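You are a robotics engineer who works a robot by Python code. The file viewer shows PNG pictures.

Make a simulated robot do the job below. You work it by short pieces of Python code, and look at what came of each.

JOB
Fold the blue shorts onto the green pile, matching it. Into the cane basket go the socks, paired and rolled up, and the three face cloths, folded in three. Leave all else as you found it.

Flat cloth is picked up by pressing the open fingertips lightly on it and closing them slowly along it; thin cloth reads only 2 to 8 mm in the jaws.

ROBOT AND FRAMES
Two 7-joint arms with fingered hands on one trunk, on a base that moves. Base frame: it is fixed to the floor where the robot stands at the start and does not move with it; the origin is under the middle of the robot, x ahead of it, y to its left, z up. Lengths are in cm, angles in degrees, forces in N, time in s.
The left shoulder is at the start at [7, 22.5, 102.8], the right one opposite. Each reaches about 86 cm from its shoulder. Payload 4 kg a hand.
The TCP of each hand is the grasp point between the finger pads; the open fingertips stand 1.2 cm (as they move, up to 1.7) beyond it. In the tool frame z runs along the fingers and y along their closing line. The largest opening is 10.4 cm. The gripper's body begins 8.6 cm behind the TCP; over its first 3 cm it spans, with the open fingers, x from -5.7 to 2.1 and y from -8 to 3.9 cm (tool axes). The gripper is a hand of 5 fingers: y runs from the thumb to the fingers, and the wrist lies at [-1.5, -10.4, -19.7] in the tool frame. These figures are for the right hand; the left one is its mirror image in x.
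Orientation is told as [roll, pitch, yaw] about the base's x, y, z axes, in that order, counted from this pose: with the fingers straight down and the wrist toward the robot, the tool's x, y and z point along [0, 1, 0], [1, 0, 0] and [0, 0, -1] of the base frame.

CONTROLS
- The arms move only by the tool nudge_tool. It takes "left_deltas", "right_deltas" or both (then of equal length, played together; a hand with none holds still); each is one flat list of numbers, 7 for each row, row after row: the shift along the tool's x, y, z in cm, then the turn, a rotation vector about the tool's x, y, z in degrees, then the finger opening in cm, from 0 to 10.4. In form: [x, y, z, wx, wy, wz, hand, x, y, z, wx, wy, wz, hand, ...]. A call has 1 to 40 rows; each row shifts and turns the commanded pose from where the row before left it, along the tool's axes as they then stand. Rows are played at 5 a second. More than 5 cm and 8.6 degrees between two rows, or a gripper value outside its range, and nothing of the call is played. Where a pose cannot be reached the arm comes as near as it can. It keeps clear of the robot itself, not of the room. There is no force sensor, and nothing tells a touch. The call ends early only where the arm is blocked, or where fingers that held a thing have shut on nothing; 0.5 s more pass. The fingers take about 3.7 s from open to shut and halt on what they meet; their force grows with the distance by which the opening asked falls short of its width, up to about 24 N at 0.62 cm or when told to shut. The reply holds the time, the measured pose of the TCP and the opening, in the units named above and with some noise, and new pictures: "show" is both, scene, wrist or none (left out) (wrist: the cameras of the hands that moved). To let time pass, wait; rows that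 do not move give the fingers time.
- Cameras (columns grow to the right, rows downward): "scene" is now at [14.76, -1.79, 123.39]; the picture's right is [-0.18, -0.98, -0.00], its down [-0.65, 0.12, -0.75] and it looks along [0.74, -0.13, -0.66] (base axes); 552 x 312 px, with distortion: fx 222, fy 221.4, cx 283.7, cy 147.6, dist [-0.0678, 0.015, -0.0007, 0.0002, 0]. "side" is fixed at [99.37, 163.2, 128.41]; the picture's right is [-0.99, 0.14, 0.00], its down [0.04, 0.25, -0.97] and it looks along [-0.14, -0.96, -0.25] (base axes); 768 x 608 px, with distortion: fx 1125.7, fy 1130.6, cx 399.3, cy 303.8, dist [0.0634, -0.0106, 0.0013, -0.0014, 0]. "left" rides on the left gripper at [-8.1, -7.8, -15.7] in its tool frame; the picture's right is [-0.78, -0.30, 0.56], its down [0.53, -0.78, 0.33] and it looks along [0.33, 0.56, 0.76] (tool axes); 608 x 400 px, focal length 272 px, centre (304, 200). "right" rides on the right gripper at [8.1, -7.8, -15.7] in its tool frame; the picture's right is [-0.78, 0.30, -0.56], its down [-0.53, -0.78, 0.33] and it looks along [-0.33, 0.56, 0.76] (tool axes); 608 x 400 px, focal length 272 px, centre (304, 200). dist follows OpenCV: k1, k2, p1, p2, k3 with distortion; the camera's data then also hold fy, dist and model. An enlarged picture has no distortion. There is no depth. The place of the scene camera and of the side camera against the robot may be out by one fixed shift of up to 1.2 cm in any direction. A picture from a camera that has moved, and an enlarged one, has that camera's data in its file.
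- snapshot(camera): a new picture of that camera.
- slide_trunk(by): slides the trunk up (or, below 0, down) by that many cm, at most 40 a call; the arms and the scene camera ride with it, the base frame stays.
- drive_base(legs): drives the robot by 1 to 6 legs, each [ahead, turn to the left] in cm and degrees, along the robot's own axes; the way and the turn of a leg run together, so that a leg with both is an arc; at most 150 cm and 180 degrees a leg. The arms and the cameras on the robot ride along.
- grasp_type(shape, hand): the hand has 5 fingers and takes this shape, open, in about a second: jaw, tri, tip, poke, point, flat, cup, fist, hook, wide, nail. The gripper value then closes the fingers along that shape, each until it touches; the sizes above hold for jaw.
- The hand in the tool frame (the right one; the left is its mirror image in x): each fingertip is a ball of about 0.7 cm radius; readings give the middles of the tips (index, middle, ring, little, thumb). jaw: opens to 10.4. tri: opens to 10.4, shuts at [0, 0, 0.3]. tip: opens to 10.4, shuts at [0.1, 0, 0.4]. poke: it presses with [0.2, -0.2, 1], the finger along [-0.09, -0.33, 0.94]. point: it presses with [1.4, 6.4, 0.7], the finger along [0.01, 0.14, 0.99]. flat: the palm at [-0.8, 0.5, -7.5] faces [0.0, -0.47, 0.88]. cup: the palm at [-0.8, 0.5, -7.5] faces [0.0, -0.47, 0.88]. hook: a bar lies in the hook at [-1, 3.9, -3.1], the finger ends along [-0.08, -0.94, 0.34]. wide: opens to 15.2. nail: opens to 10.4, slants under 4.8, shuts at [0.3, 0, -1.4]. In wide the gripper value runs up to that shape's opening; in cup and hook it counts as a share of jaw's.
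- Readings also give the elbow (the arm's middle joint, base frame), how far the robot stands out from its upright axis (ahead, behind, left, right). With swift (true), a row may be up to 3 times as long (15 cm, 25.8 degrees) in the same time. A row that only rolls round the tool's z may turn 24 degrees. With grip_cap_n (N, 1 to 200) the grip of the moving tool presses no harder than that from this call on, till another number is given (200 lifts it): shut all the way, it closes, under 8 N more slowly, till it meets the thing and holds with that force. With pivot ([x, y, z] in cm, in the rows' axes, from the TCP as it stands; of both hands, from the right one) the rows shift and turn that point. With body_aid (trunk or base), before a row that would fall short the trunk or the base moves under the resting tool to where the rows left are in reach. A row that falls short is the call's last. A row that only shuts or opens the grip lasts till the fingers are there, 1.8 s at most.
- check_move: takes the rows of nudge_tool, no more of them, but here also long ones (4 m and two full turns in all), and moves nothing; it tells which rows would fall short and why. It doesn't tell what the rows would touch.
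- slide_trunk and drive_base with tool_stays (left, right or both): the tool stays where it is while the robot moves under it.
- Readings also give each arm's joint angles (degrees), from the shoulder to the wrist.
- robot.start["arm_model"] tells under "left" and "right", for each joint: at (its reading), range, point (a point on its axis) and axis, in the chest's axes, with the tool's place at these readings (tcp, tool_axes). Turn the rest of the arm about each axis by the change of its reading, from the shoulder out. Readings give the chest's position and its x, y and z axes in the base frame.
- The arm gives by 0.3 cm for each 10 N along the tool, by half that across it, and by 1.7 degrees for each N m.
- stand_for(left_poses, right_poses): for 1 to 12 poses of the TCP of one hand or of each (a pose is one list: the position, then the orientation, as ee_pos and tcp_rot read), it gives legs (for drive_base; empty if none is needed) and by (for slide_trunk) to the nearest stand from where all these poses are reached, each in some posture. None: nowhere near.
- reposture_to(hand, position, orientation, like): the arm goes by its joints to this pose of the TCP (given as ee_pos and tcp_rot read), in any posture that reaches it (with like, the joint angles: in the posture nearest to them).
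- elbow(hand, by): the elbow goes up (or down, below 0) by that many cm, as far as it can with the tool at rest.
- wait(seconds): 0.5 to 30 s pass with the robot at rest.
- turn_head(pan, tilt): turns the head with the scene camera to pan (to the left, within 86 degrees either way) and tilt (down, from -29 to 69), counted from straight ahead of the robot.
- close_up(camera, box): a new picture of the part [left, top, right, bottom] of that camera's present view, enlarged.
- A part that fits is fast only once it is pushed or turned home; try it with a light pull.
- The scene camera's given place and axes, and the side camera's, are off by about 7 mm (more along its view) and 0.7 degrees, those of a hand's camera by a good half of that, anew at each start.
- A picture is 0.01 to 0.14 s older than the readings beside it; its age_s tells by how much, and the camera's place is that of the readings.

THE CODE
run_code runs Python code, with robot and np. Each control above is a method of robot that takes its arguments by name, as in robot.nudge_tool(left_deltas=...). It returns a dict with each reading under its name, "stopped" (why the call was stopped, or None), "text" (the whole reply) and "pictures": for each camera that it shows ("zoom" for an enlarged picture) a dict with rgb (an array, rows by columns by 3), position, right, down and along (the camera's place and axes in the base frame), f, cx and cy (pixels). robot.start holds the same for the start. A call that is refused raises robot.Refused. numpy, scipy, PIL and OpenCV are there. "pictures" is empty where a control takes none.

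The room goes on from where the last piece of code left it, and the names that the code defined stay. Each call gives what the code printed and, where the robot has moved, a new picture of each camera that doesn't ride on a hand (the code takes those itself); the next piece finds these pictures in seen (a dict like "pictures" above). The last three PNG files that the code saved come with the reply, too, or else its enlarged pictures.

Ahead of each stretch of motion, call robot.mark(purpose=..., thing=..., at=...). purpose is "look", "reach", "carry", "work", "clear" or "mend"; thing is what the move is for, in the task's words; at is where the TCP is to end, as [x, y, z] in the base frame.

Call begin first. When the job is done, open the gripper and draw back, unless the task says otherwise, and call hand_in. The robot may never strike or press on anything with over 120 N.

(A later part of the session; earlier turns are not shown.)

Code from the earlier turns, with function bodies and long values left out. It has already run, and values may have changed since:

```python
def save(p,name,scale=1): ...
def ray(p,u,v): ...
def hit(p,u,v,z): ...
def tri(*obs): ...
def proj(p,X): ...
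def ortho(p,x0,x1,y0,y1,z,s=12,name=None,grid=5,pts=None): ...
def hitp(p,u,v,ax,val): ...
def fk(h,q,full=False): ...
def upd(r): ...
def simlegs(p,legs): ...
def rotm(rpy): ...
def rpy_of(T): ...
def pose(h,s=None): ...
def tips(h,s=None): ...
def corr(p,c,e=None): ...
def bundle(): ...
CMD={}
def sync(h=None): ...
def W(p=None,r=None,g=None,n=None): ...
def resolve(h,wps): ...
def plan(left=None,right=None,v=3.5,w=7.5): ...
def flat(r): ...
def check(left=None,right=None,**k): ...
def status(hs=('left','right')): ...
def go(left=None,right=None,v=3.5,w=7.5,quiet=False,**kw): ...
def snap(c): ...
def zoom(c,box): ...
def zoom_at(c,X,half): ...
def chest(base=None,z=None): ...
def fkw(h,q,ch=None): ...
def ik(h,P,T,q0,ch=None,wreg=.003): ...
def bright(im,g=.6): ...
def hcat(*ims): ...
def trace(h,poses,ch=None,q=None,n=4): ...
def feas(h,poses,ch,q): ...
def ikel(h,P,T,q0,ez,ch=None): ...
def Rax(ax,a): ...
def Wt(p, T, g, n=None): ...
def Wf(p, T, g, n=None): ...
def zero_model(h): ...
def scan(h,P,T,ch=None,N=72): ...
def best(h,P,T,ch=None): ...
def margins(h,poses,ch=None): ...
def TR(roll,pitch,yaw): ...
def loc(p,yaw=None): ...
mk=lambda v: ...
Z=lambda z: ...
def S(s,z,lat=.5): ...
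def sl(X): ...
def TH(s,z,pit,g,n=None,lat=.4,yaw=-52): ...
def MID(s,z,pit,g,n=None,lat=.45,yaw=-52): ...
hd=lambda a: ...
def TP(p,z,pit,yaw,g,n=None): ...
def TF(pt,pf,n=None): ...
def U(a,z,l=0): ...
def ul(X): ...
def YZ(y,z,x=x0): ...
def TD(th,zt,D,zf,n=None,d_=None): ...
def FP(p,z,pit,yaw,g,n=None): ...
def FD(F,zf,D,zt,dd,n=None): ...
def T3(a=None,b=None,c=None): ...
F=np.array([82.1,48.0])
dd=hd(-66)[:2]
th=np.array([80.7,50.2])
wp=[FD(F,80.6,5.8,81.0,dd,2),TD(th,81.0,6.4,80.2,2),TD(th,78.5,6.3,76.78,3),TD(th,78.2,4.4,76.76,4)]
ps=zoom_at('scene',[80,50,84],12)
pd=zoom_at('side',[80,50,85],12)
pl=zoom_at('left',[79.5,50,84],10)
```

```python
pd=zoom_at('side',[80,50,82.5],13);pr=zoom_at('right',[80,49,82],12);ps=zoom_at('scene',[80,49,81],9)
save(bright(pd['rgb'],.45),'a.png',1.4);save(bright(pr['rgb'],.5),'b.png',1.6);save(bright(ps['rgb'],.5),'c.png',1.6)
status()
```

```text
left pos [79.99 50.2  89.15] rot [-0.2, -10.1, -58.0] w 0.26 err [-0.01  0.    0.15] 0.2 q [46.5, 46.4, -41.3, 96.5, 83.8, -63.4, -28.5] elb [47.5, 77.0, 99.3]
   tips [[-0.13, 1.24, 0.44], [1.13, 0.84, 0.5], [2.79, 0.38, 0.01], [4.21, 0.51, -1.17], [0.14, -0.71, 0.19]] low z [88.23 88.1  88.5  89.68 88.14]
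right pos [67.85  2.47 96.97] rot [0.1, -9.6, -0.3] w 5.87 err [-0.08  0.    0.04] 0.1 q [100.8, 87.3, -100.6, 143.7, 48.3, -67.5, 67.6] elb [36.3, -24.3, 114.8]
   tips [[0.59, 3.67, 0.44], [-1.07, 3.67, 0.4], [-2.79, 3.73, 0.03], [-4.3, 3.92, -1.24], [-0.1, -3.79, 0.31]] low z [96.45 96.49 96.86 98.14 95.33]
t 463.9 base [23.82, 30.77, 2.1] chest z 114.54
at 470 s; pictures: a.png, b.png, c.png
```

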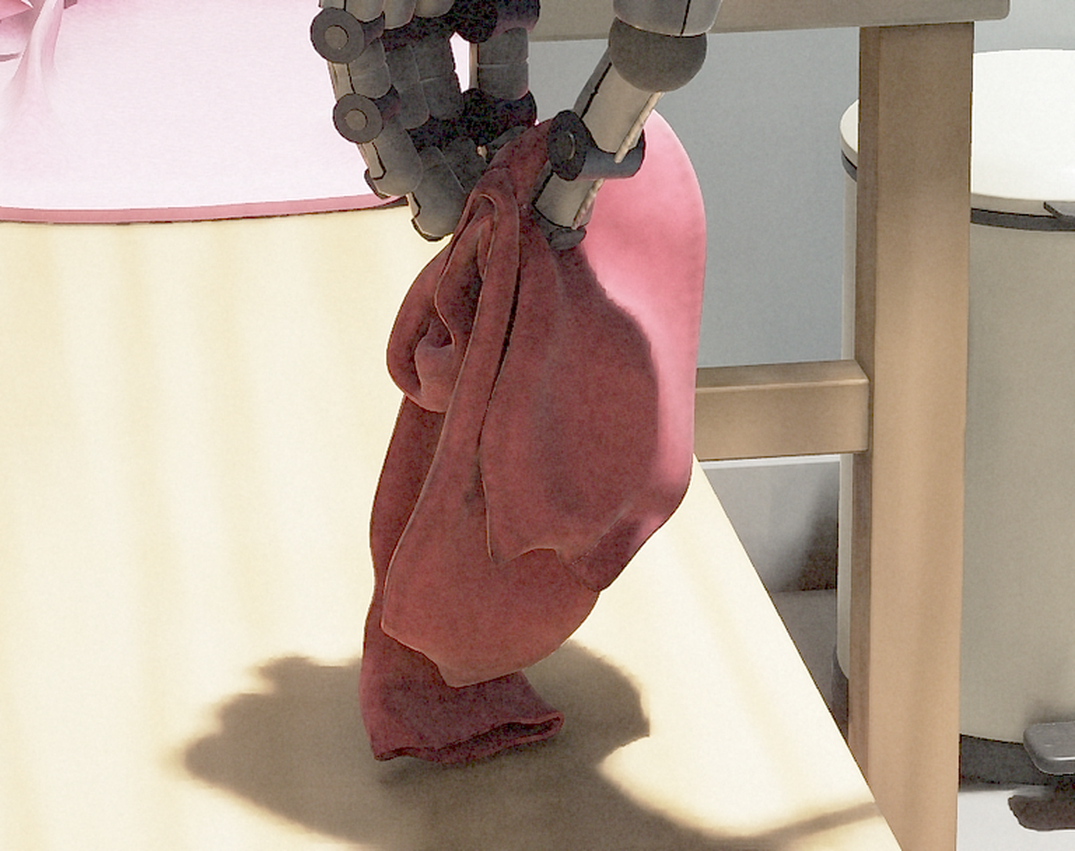

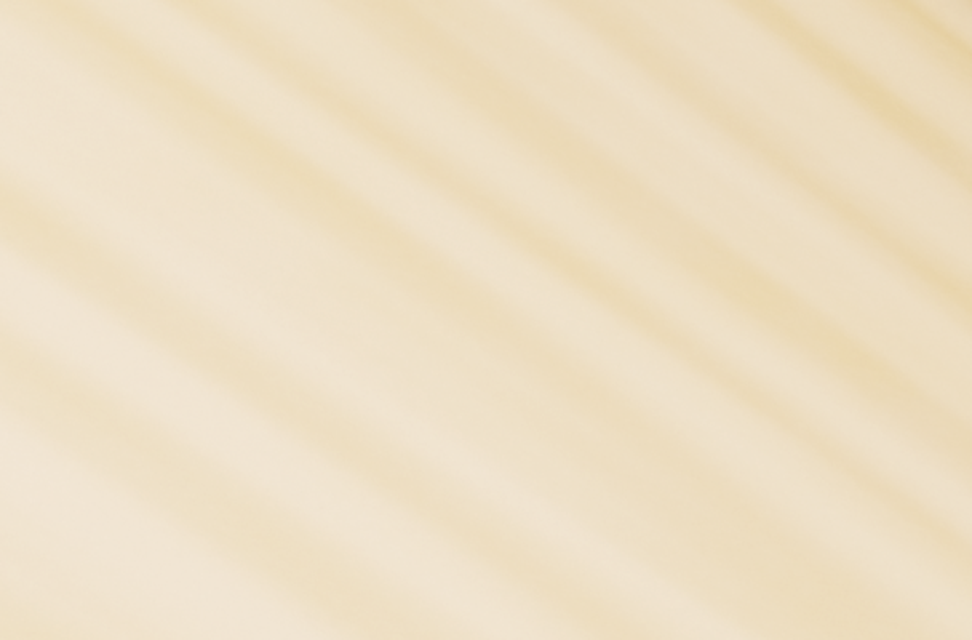

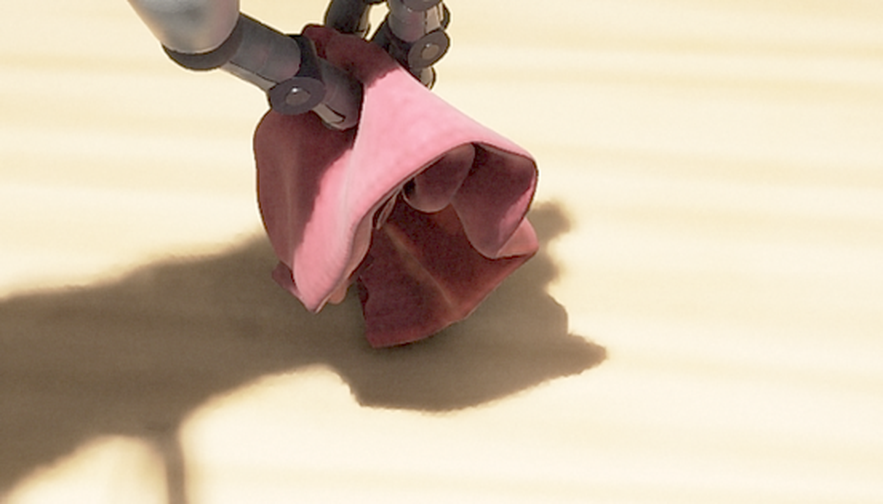

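```python
pl=zoom_at('left',[80,50,83],10)
def T3(a=None,b=None,c=None,sb=1.4):
    L=[]
    if a: L.append((ps,a[0]/1.6,a[1]/1.6))
    if b: L.append((pd,b[0]/sb,b[1]/sb))
    if c: L.append((pl,c[0]/1.6,c[1]/1.6))
    return tri(*L)
print('cuff near corner',T3((372,347),(562,718)))
print('lower toe near',T3((316,310),(668,515)))
print('lower toe tip',T3((275,272),(602,590)))
print('heel near',T3((535,160),(655,112)))
for uv in [(378,757),(470,763),(562,718)]: print(uv,hit(pd,uv[0]/1.4,uv[1]/1.4,76.3))
for uv in [(372,347),(450,322),(537,250),(497,256)]: print(uv,[hit(ps,uv[0]/1.6,uv[1]/1.6,z).round(1) for z in (76.3,80,83)])
for uv in [(385,628),(455,685),(497,560),(590,565),(430,410)]: print(uv,[ (pd['position']+ (hit(pd,uv[0]/1.4,uv[1]/1.4,70)-pd['position'])*((y-pd['position'][1])/(hit(pd,uv[0]/1.4,uv[1]/1.4,70)[1]-pd['position'][1]))).round(1) for y in (50,53)])
save(bright(pl['rgb'],.5),'c.png',1.6)
```

```text
cuff near corner (array([79.89, 52.55, 76.06]), [0.04, 0.04])
lower toe near (array([77.45, 52.79, 81.23]), [0.03, 0.03])
lower toe tip (array([79.48, 54.86, 80.37]), [0.11, 0.11])
heel near (array([76.64, 44.79, 88.95]), [0.49, 0.49])
(378, 757) [84.63536017 54.48903234 76.3       ]
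(470, 763) [82.55954563 55.1464189  76.3       ]
(562, 718) [80.00939103 53.01850036 76.3       ]
(372, 347) [array([79.7, 52.5, 76.3]), array([77. , 51.1, 80. ]), array([74.9, 50.1, 83. ])]
(450, 322) [array([80.8, 50. , 76.3]), array([78.1, 48.9, 80. ]), array([75.9, 47.9, 83. ])]
(537, 250) [array([84. , 47.6, 76.3]), array([81.1, 46.6, 80. ]), array([78.7, 45.7, 83. ])]
(497, 256) [array([83.7, 48.9, 76.3]), array([80.8, 47.8, 80. ]), array([78.4, 46.9, 83. ])]
(385, 628) [array([83.8, 50. , 77.6]), array([84.2, 53. , 78.9])]
(455, 685) [array([82.1, 50. , 76. ]), array([82.6, 53. , 77.3])]
(497, 560) [array([81.1, 50. , 79.2]), array([81.6, 53. , 80.4])]
(590, 565) [array([78.8, 50. , 78.9]), array([79.3, 53. , 80.2])]
(430, 410) [array([82.7, 50. , 83.1]), array([83.1, 53. , 84.3])]
at 474 s; pictures: c.png
```

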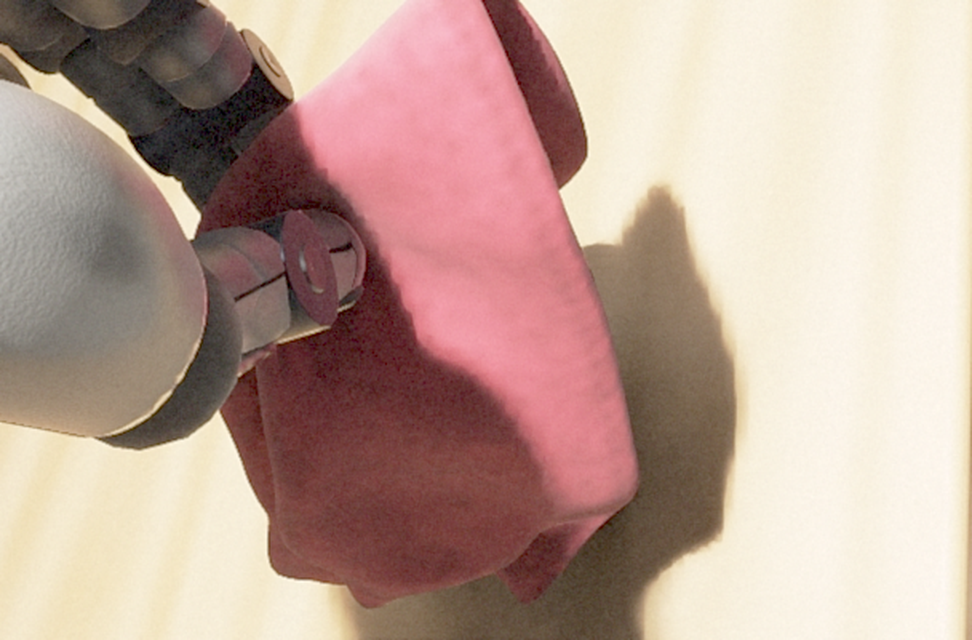

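```python
robot.mark(purpose='mend',thing='socks',at=[84.6,38.8,78])
wp=[W([81,46.3,86.3],[0,-2,-62],0,3),W([82.6,42.5,82.6],[0,8,-66],0,3),W([84.0,39.6,79.6],[0,18,-68],0,3),W([84.4,38.7,78.0],[0,22,-68],0,2)]
r=check(left=wp)
if 'short' not in r['text']: go(left=wp)
def look3(X,h=12,cam='left'):
    global ps,pd,pl
    ps=zoom_at('scene',X,h);pd=zoom_at('side',[X[0],X[1],X[2]+1],h);pl=zoom_at(cam,X,h-1)
    save(bright(ps['rgb']),'a.png',1.6);save(bright(pd['rgb']),'b.png',1.2);save(bright(pl['rgb']),'c.png',1.6)
def T3(a=None,b=None,c=None):
    L=[]
    if a: L.append((ps,a[0]/1.6,a[1]/1.6))
    if b: L.append((pd,b[0]/1.2,b[1]/1.2))
    if c: L.append((pl,c[0]/1.6,c[1]/1.6))
    return tri(*L)
look3([83,46,77.5],13)
```

```text
11 rows: every row is in reach
left fingertips at the last pose, as now bent (base frame): [[84.7, 37.7, 77.3], [85.8, 38.4, 77.4], [87.2, 39.4, 78.0], [88.7, 39.4, 79.1], [84.2, 39.4, 78.3]]
left pos [84.4  38.76 78.25] rot [-0.1, 22.0, -67.9] w 0.26 err [0.   0.06 0.25] 0.2 q [63.2, 11.5, -64.0, 58.0, 65.1, -78.8, -30.6] elb [59.5, 59.2, 100.6]
   tips [[-0.12, 1.25, 0.39], [1.13, 0.84, 0.5], [2.79, 0.38, 0.01], [4.21, 0.51, -1.17], [-0.01, -0.83, 0.28]] low z [76.72 76.77 77.39 78.44 77.6 ]
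t 476.8 base [23.82, 30.77, 2.1] chest z 114.54
at 477 s; pictures: scene, side, a.png, b.png, c.png
```

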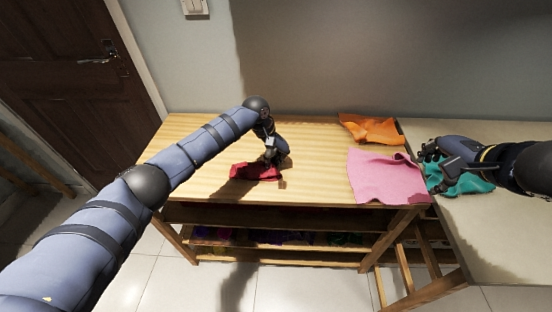

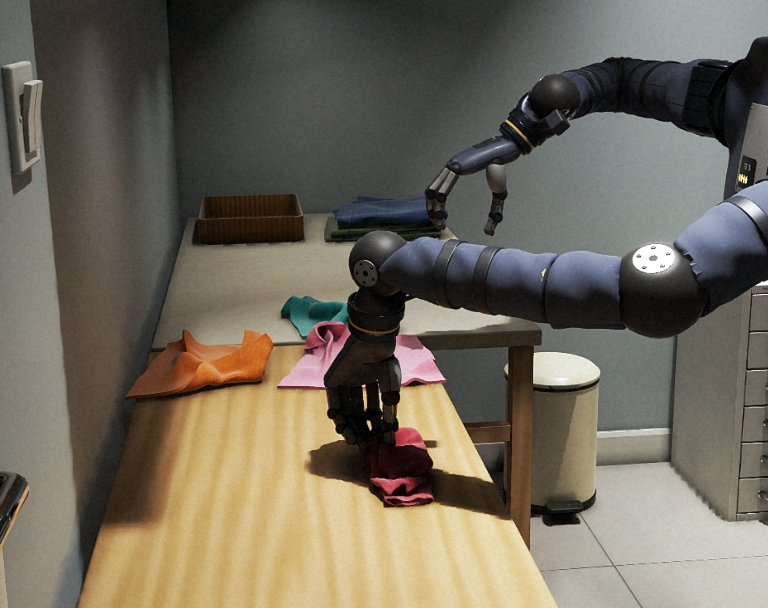

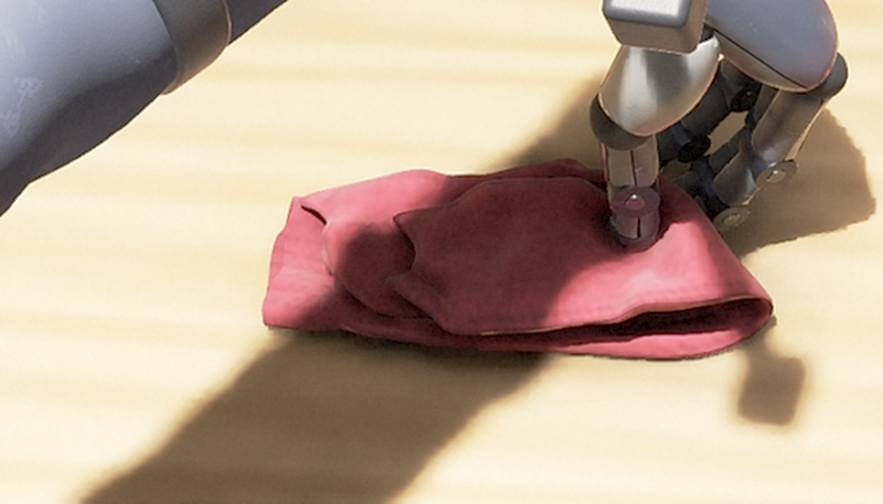

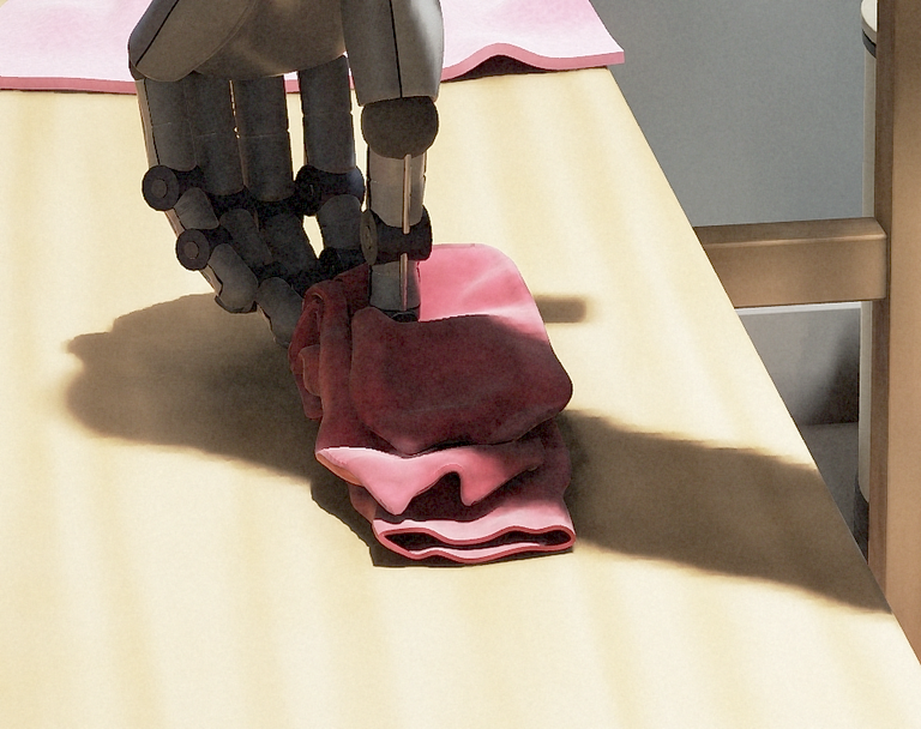

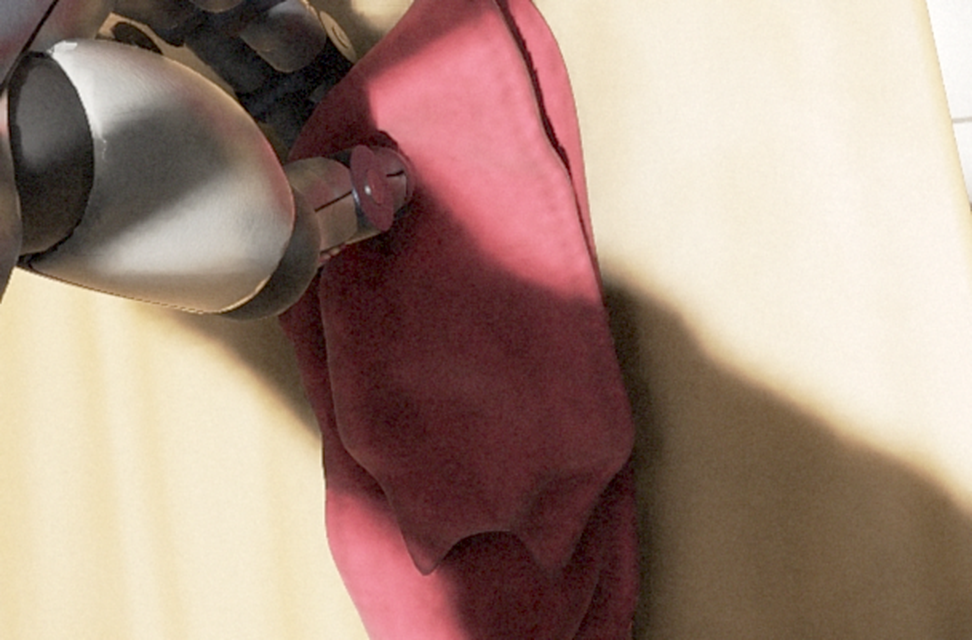

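```python
print('cuff near',T3((264,322),(574,545)))
print('cuff far',T3((292,200),(375,532)))
print('upper tip far',T3((325,232),(395,513)))
print('upper tip near',T3((332,275),(470,506)))
print('lower tip far',T3((393,218),None,(428,574)))
print('lower tip near',T3((386,278),None,(553,576)))
print('lower toe side',T3((447,332),(570,405),(633,450)))
print('heel',T3((772,312),None,None) if 0 else hit(ps,772/1.6,312/1.6,77.3))
a=ortho(ps,72,94,30,58,77,s=28,grid=2)
b=ortho(zoom_at('left',[83,46,77],16),72,94,30,58,78,s=28,grid=2)
save(bright(hcat(a,b)),'a.png')
pd2=zoom_at('side',[83,49,78],6);save(bright(pd2['rgb'],.45),'b.png',1.2)
```

```text
cuff near (array([80.99, 52.28, 75.88]), [0.08, 0.08])
cuff far (array([86.18, 52.21, 76.48]), [0.11, 0.11])
upper tip far (array([85.27, 50.79, 76.19]), [0.34, 0.34])
upper tip near (array([83.26, 50.22, 76.09]), [0.2, 0.2])
lower tip far (array([85.  , 48.31, 76.81]), [0.06, 0.06])
lower tip near (array([82.09, 47.97, 77.11]), [0.08, 0.08])
lower toe side (array([79.99, 45.52, 76.99]), [0.12, 0.08, 0.13])
heel [81.0229744  34.77643964 77.3       ]
at 477 s; pictures: a.png, b.png
```

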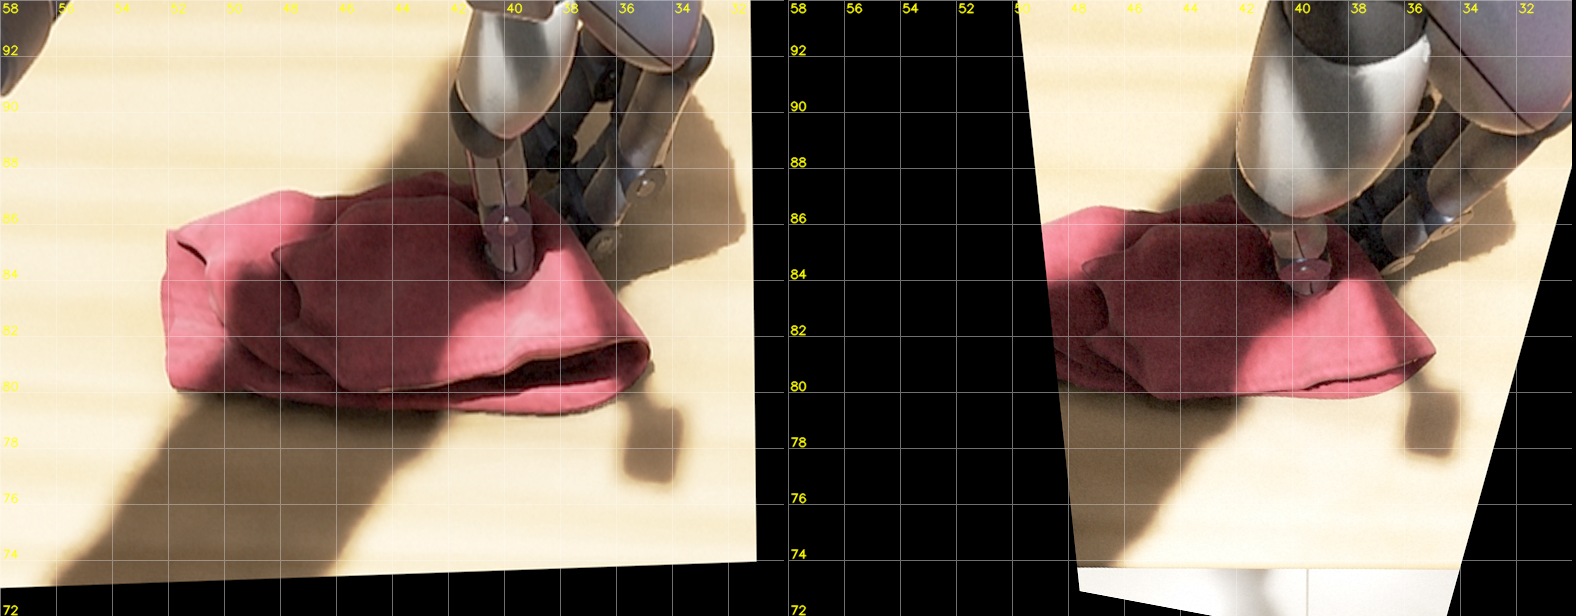

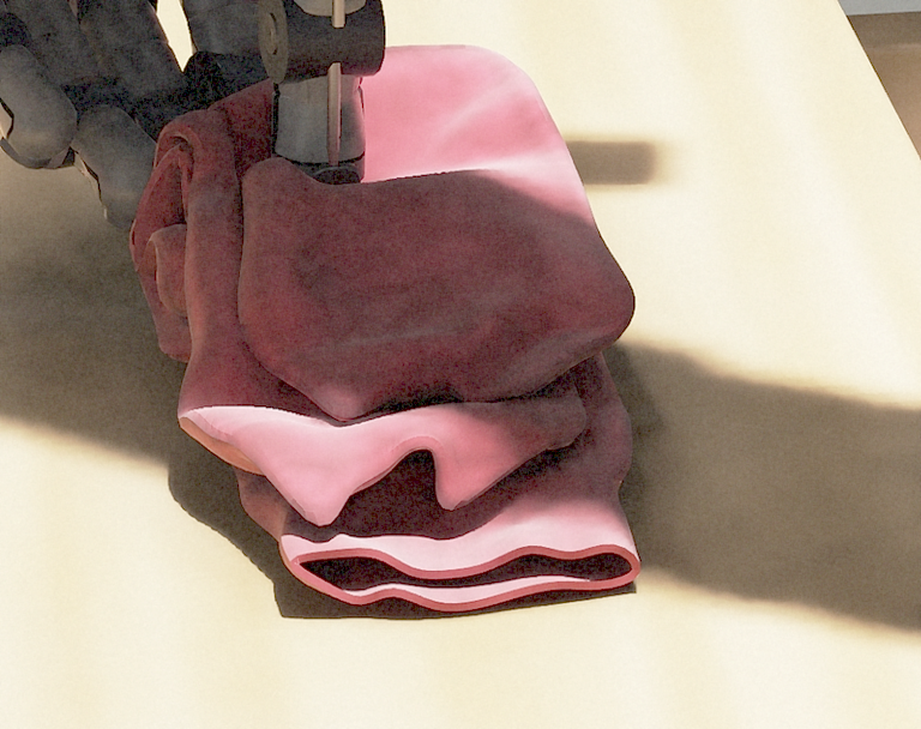

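```python
robot.mark(purpose='work',thing='socks',at=[83.9,44.8,78.7])
th=np.array([84.15,39.45]);d=hd(-68)[:2]
F=np.array([83.9,40.6]);dd=hd(-89)[:2]
wp=[TD(th,78.45,3.6,77.3,4),TD(th,81.8,5.5,81.3,4),FD(F,82.3,11.0,82.0,hd(-84)[:2],9),FD(F,78.7,11.6,77.8,dd,4)]
r=check(left=wp)
if 'short' not in r['text']:
    go(left=wp,quiet=True)
    go(left=[FD(F,78.6,8.6,77.8,dd,6)])
look3([84,46,78],10)
```

```text
21 rows: every row is in reach
left fingertips at the last pose, as now bent (base frame): [[83.7, 45.2, 78.5], [85.0, 45.4, 78.4], [86.6, 46.0, 78.8], [88.0, 46.1, 80.0], [83.8, 47.2, 78.5]]
left pos [83.88 44.89 78.68] rot [-0.2, -5.2, -89.1] w 5.21 err [ 0.06 -0.04  0.13] 0.3 q [54.7, 23.8, -48.6, 58.2, 90.1, -77.8, -73.1] elb [55.5, 66.2, 97.7]
   tips [[-0.58, 3.4, 0.45], [1.08, 3.82, 0.4], [2.69, 3.95, 0.14], [4.3, 4.15, -1.22], [-0.11, -2.57, 0.38]] low z [77.84 77.92 78.19 79.56 77.37]
t 483.5 base [23.82, 30.77, 2.1] chest z 114.41
at 484 s; pictures: scene, side, a.png, b.png, c.png
```

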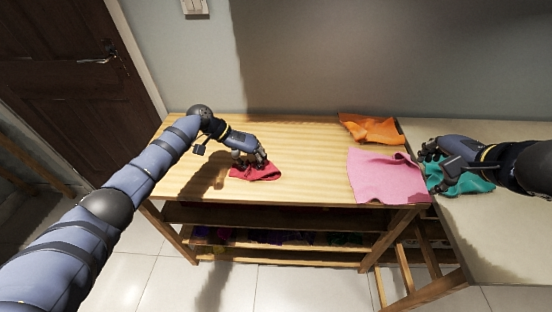

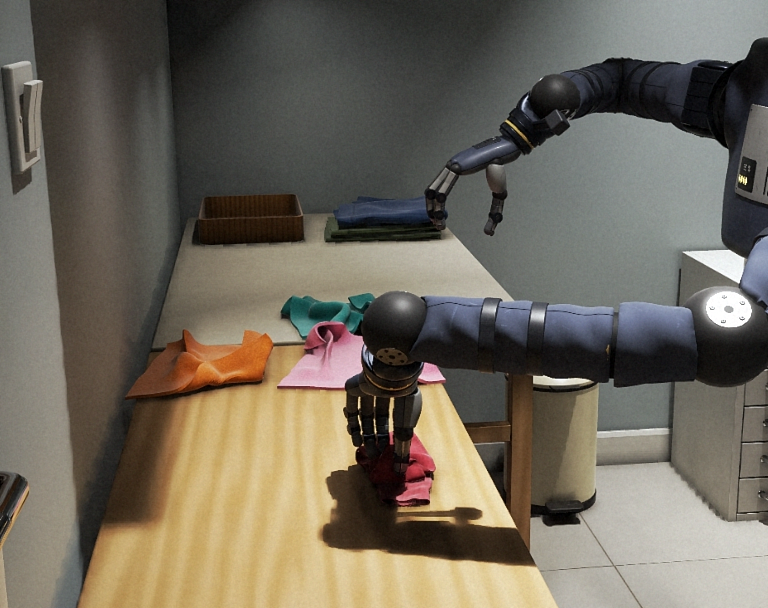

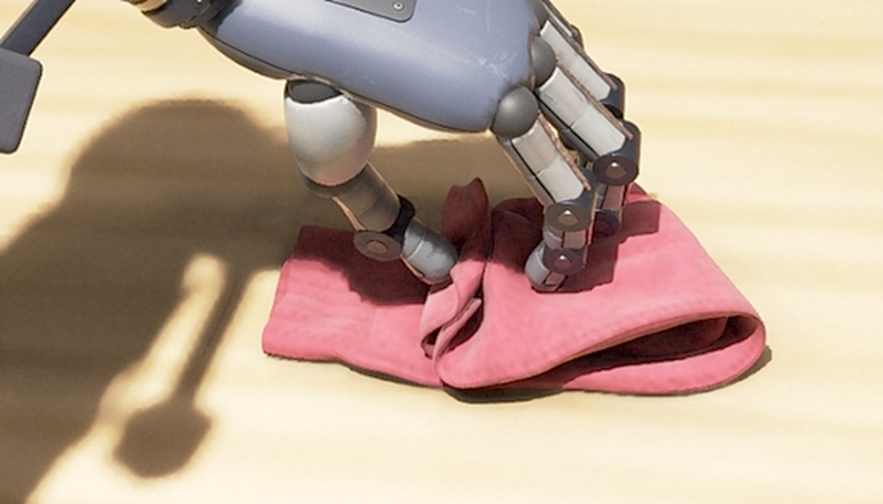

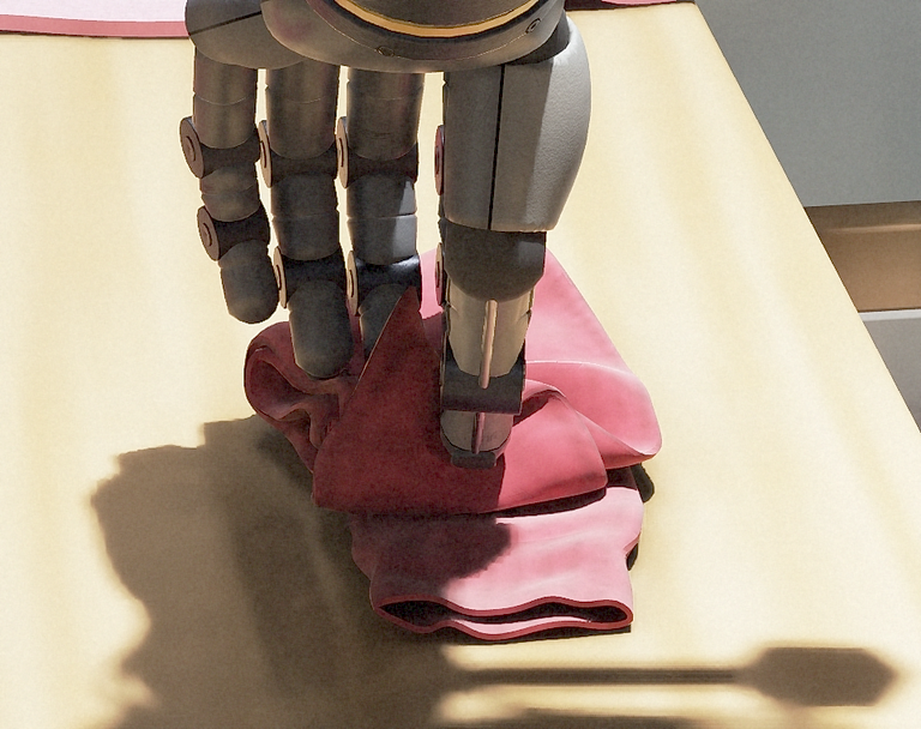

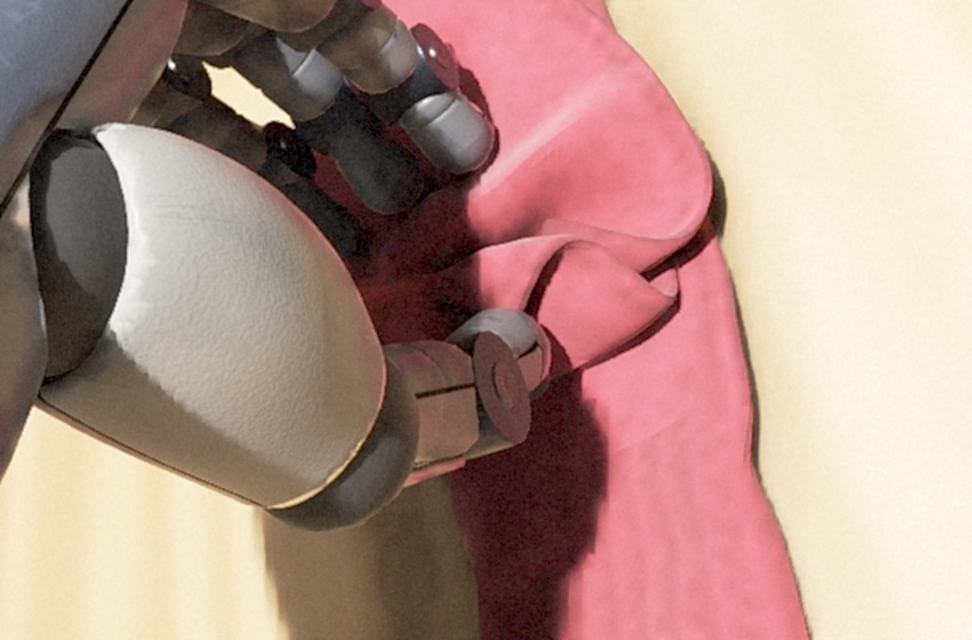

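```python
wp=[W([83.85,45.2,79.3],[0,-19,-89],4.4,3),W([83.85,45.9,79.1],[0,-24,-89],2.2,4),W([83.85,46.1,78.65],[0,-12,-89],0.6,3),W([83.85,46.1,78.6],[0,-10,-89],0,3)]
go(left=wp)
look3([84,45,78],9)
```

```text
left pos [83.85 46.08 78.75] rot [-0.1, -10.2, -88.9] w 0.0 err [ 0.   -0.02  0.15] 0.2 q [53.4, 25.2, -46.5, 56.2, 95.0, -78.0, -77.9] elb [54.9, 67.0, 97.4]
   tips [[-0.59, 0.36, 0.37], [1.05, 0.11, 0.31], [2.82, 0.05, -0.06], [4.31, 0.19, -1.25], [0.04, -1.13, 0.39]] low z [77.75 77.76 78.11 79.31 77.47]
t 488.0 base [23.82, 30.77, 2.1] chest z 114.47
at 489 s; pictures: scene, side, a.png, b.png, c.png
```

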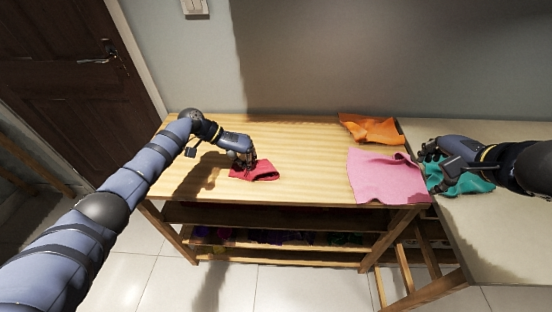

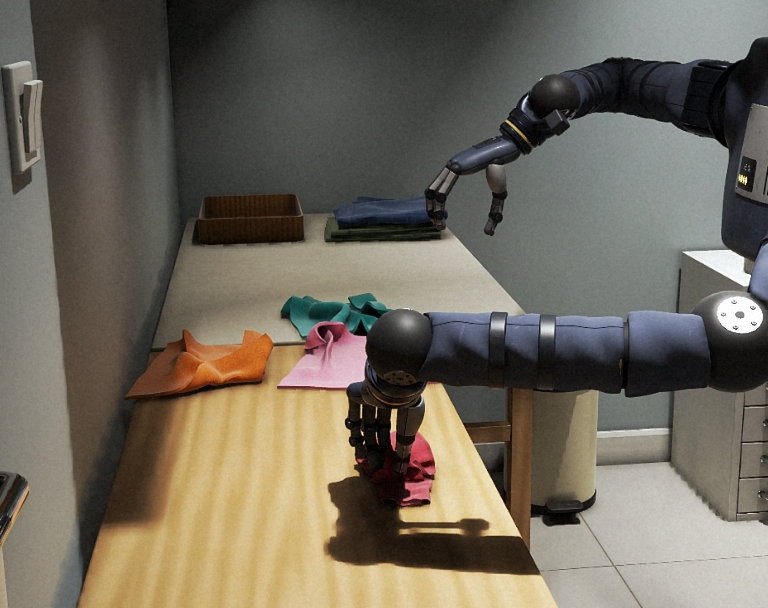

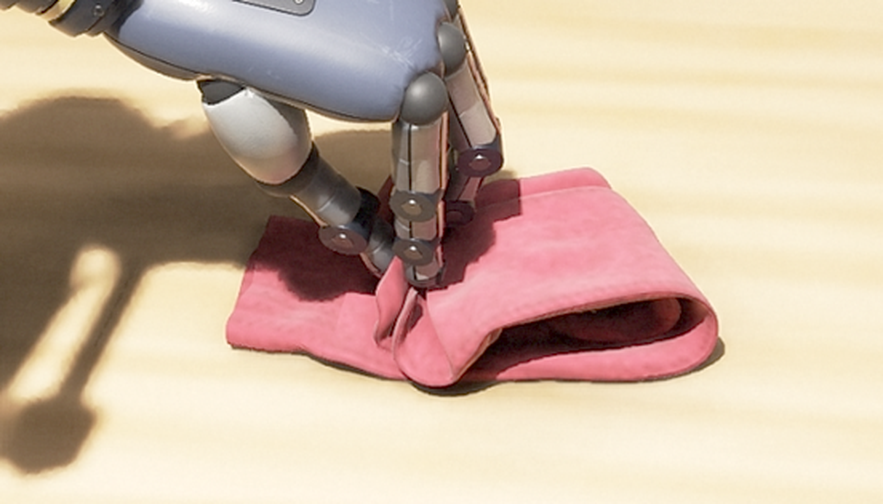

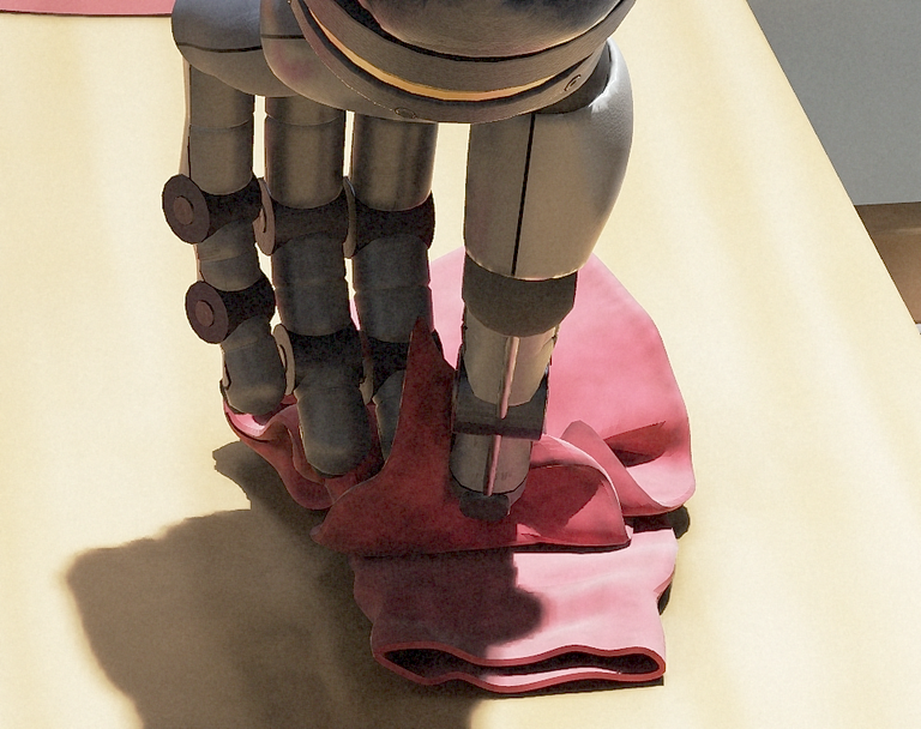

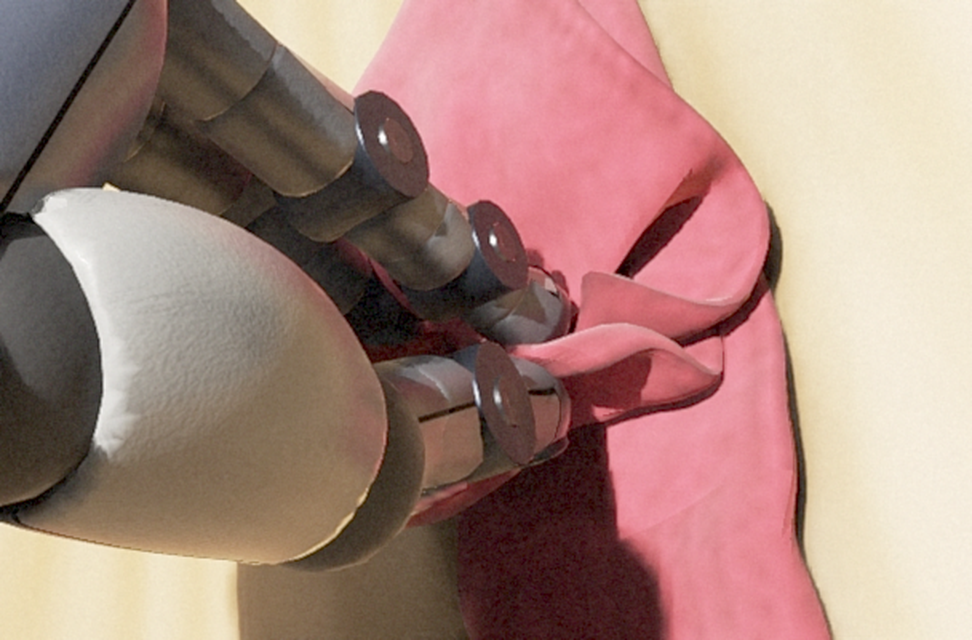

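```python
ps=zoom_at('scene',[83.5,46,78],5);pd=zoom_at('side',[84,46,78.5],5);pl=zoom_at('left',[83.5,46,78],4.5)
save(bright(ps['rgb'],.5),'a.png',1.6);save(bright(pd['rgb'],.4),'b.png',1.2);save(bright(pl['rgb'],.45),'c.png',1.6)
print(tips('left').round(2))
```

```text
[[83.27 45.65 78.45]
 [84.9  45.94 78.46]
 [86.67 46.09 78.81]
 [88.16 46.2  80.01]
 [83.87 47.12 78.17]]
at 489 s; pictures: a.png, b.png, c.png
```

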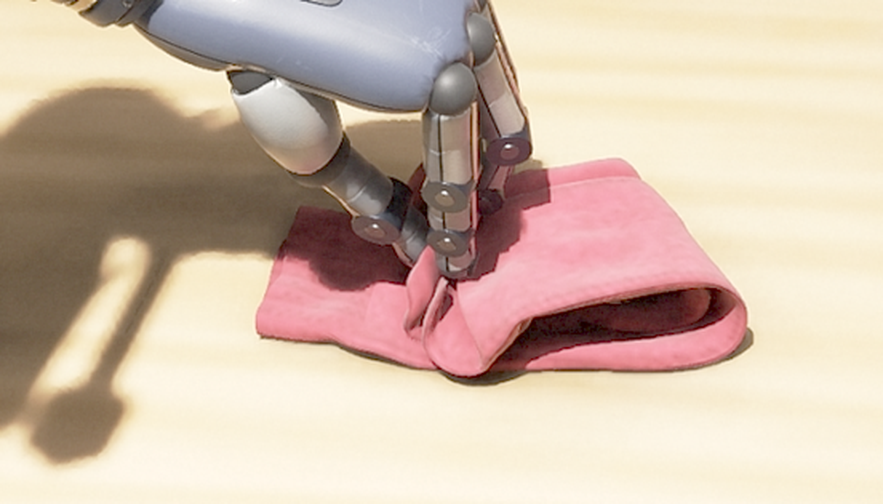

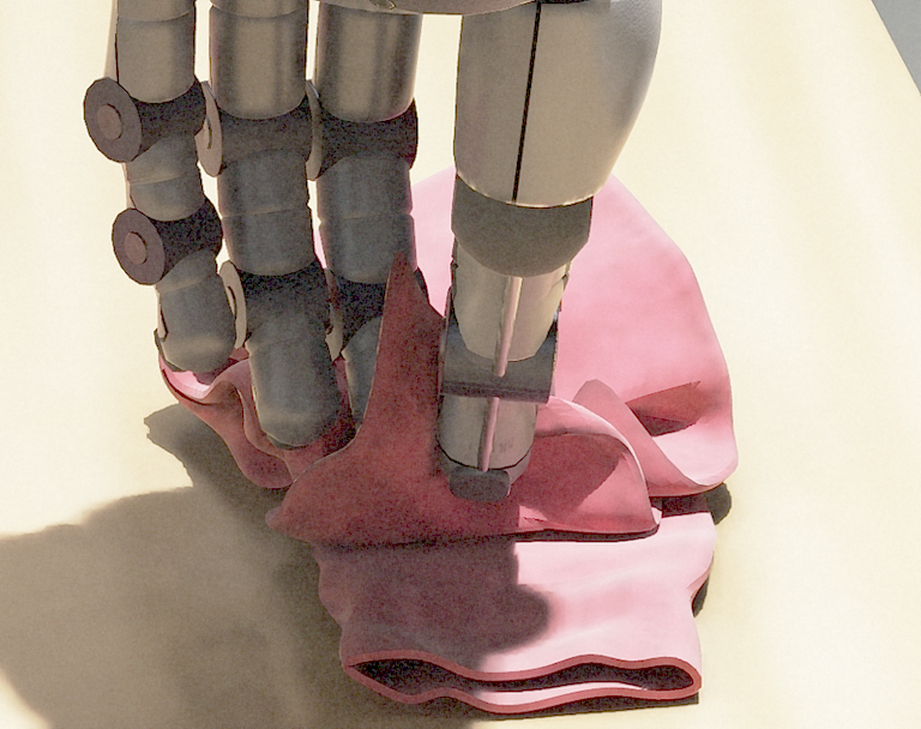

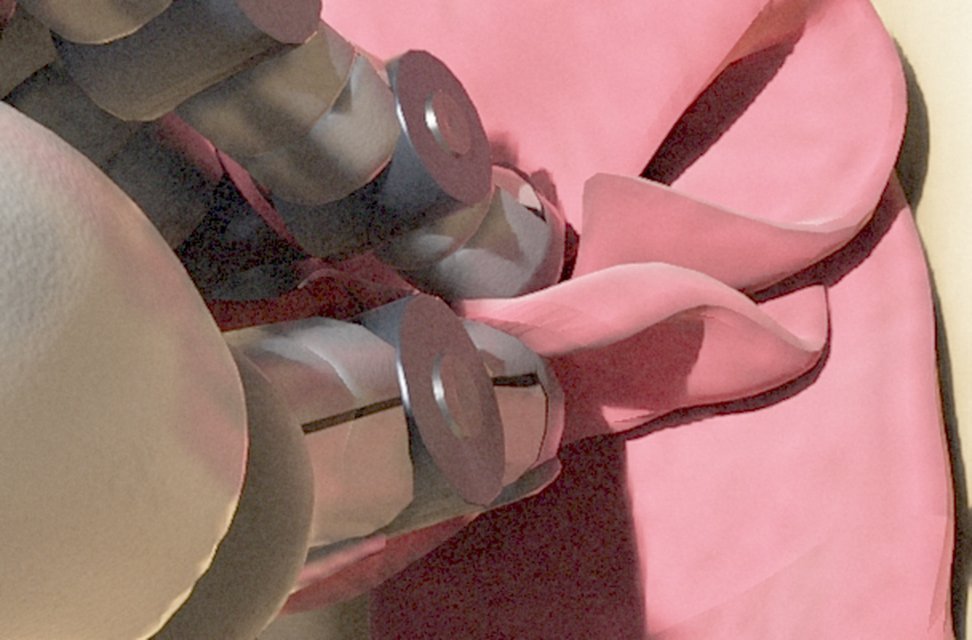

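```python
robot.mark(purpose='mend',thing='socks',at=[83.9,44.6,78.6])
X=83.75
wp=[TF([X,47.5,77.8],[X+.06,44.3,79.6],4),TF([X,47.5,77.45],[X+.06,43.8,78.3],3),TF([X,46.0,77.45],[X+.04,43.8,78.4],3),TF([X,45.15,77.65],[X+.02,43.95,78.5],4)]
go(left=wp)
ps=zoom_at('scene',[83.5,45,78],6);pd=zoom_at('side',[84,45,78.5],6);pl=zoom_at('left',[83.5,45,78],6)
save(bright(ps['rgb'],.5),'a.png',1.6);save(bright(pd['rgb'],.4),'b.png',1.2);save(bright(pl['rgb'],.45),'c.png',1.6)
print(tips('left').round(2),CMD['left'][2])
```

```text
left pos [83.76 44.71 78.48] rot [-0.1, -35.4, -88.8] w 0.56 err [ 0.   -0.04  0.12] 0.2 q [49.2, 20.1, -34.7, 38.9, 111.7, -84.2, -98.1] elb [54.5, 64.5, 95.2]
   tips [[-0.94, 1.21, 0.37], [1.02, 0.85, 0.27], [2.78, 0.41, -0.01], [4.34, 0.69, -1.23], [-0.17, -0.05, -0.09]] low z [78.18 78.05 78.02 79.18 77.82]
t 491.8 base [23.82, 30.77, 2.1] chest z 114.45
[[82.84 43.49 78.88]
 [84.8  43.88 78.75]
 [86.55 44.44 78.72]
 [88.1  44.95 79.88]
 [83.59 44.8  78.52]] 0.0006801147768267235
at 492 s; pictures: scene, side, a.png, b.png, c.png
```

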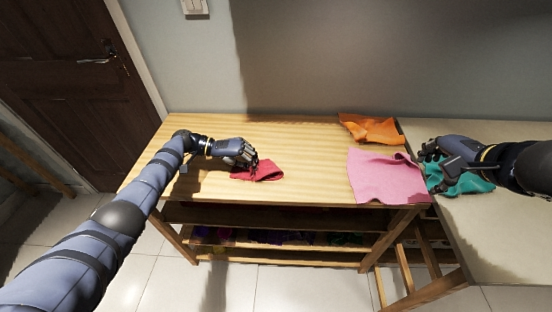

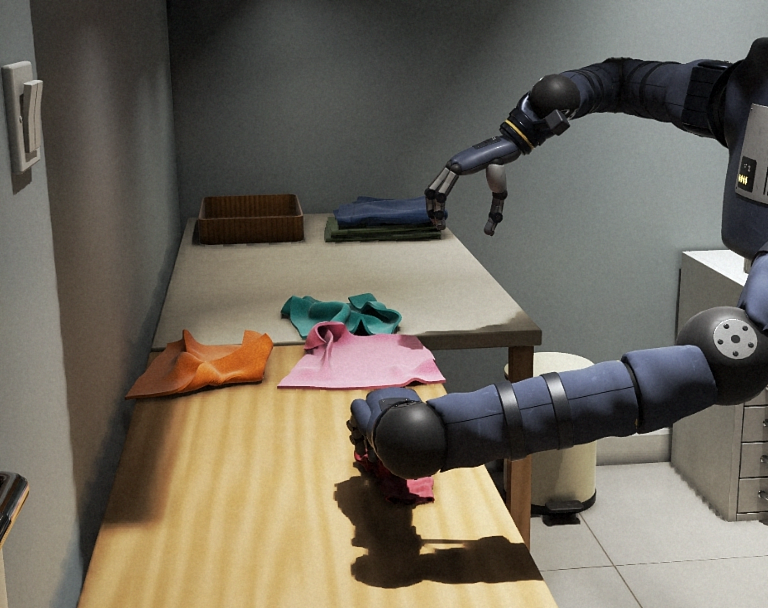

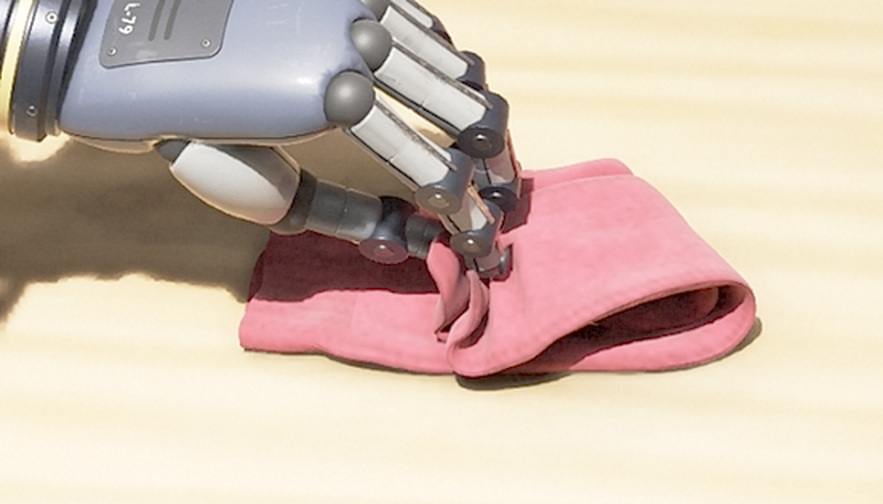

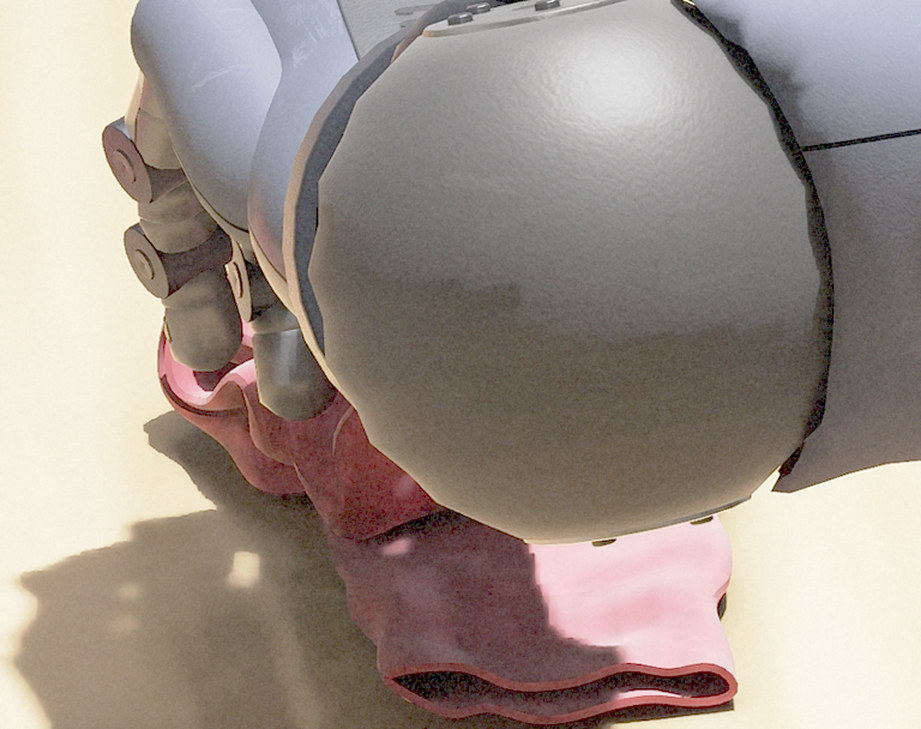

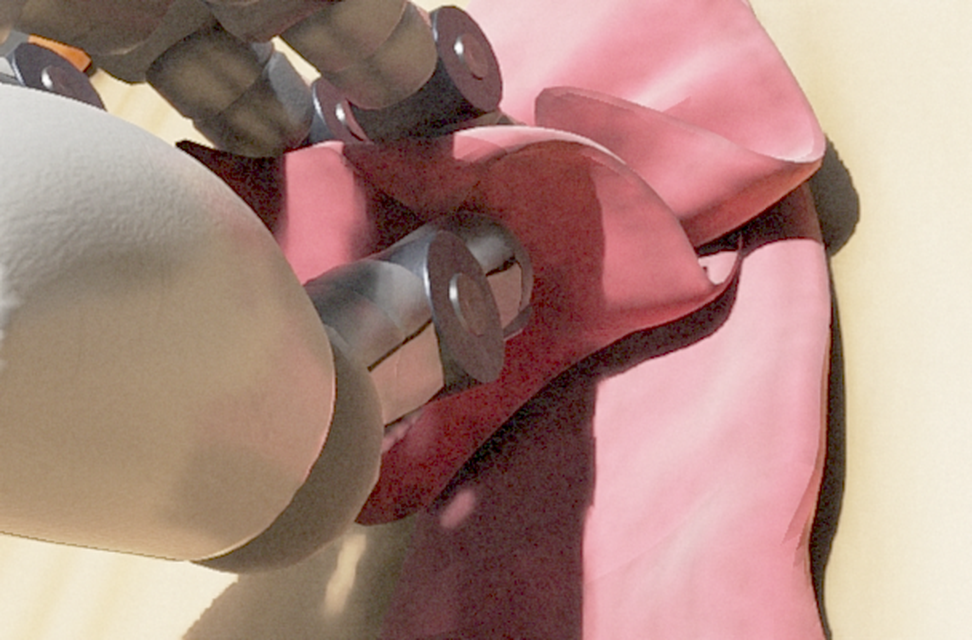

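```python
robot.mark(purpose='work',thing='socks',at=[86.3,36,79])
wp=[W([83.9,44.2,80.8],[0,-30,-85],0,3),W([84.8,41.5,83.5],[0,-25,-68],0,4)]
go(left=wp)
look3([84,41,79],11)
```

```text
left pos [84.79 41.43 83.67] rot [-0.2, -25.1, -68.0] w 0.33 err [-0.01 -0.07  0.17] 0.2 q [43.3, 30.2, -40.4, 76.5, 95.6, -55.7, -57.2] elb [50.6, 69.6, 94.4]
   tips [[-0.13, 1.24, 0.49], [1.18, 0.79, 0.25], [2.76, 0.29, -0.02], [4.33, 0.46, -1.25], [0.0, -0.04, 0.02]] low z [83.05 83.07 83.1  84.28 82.93]
t 493.7 base [23.82, 30.77, 2.1] chest z 114.58
at 494 s; pictures: scene, side, a.png, b.png, c.png
```

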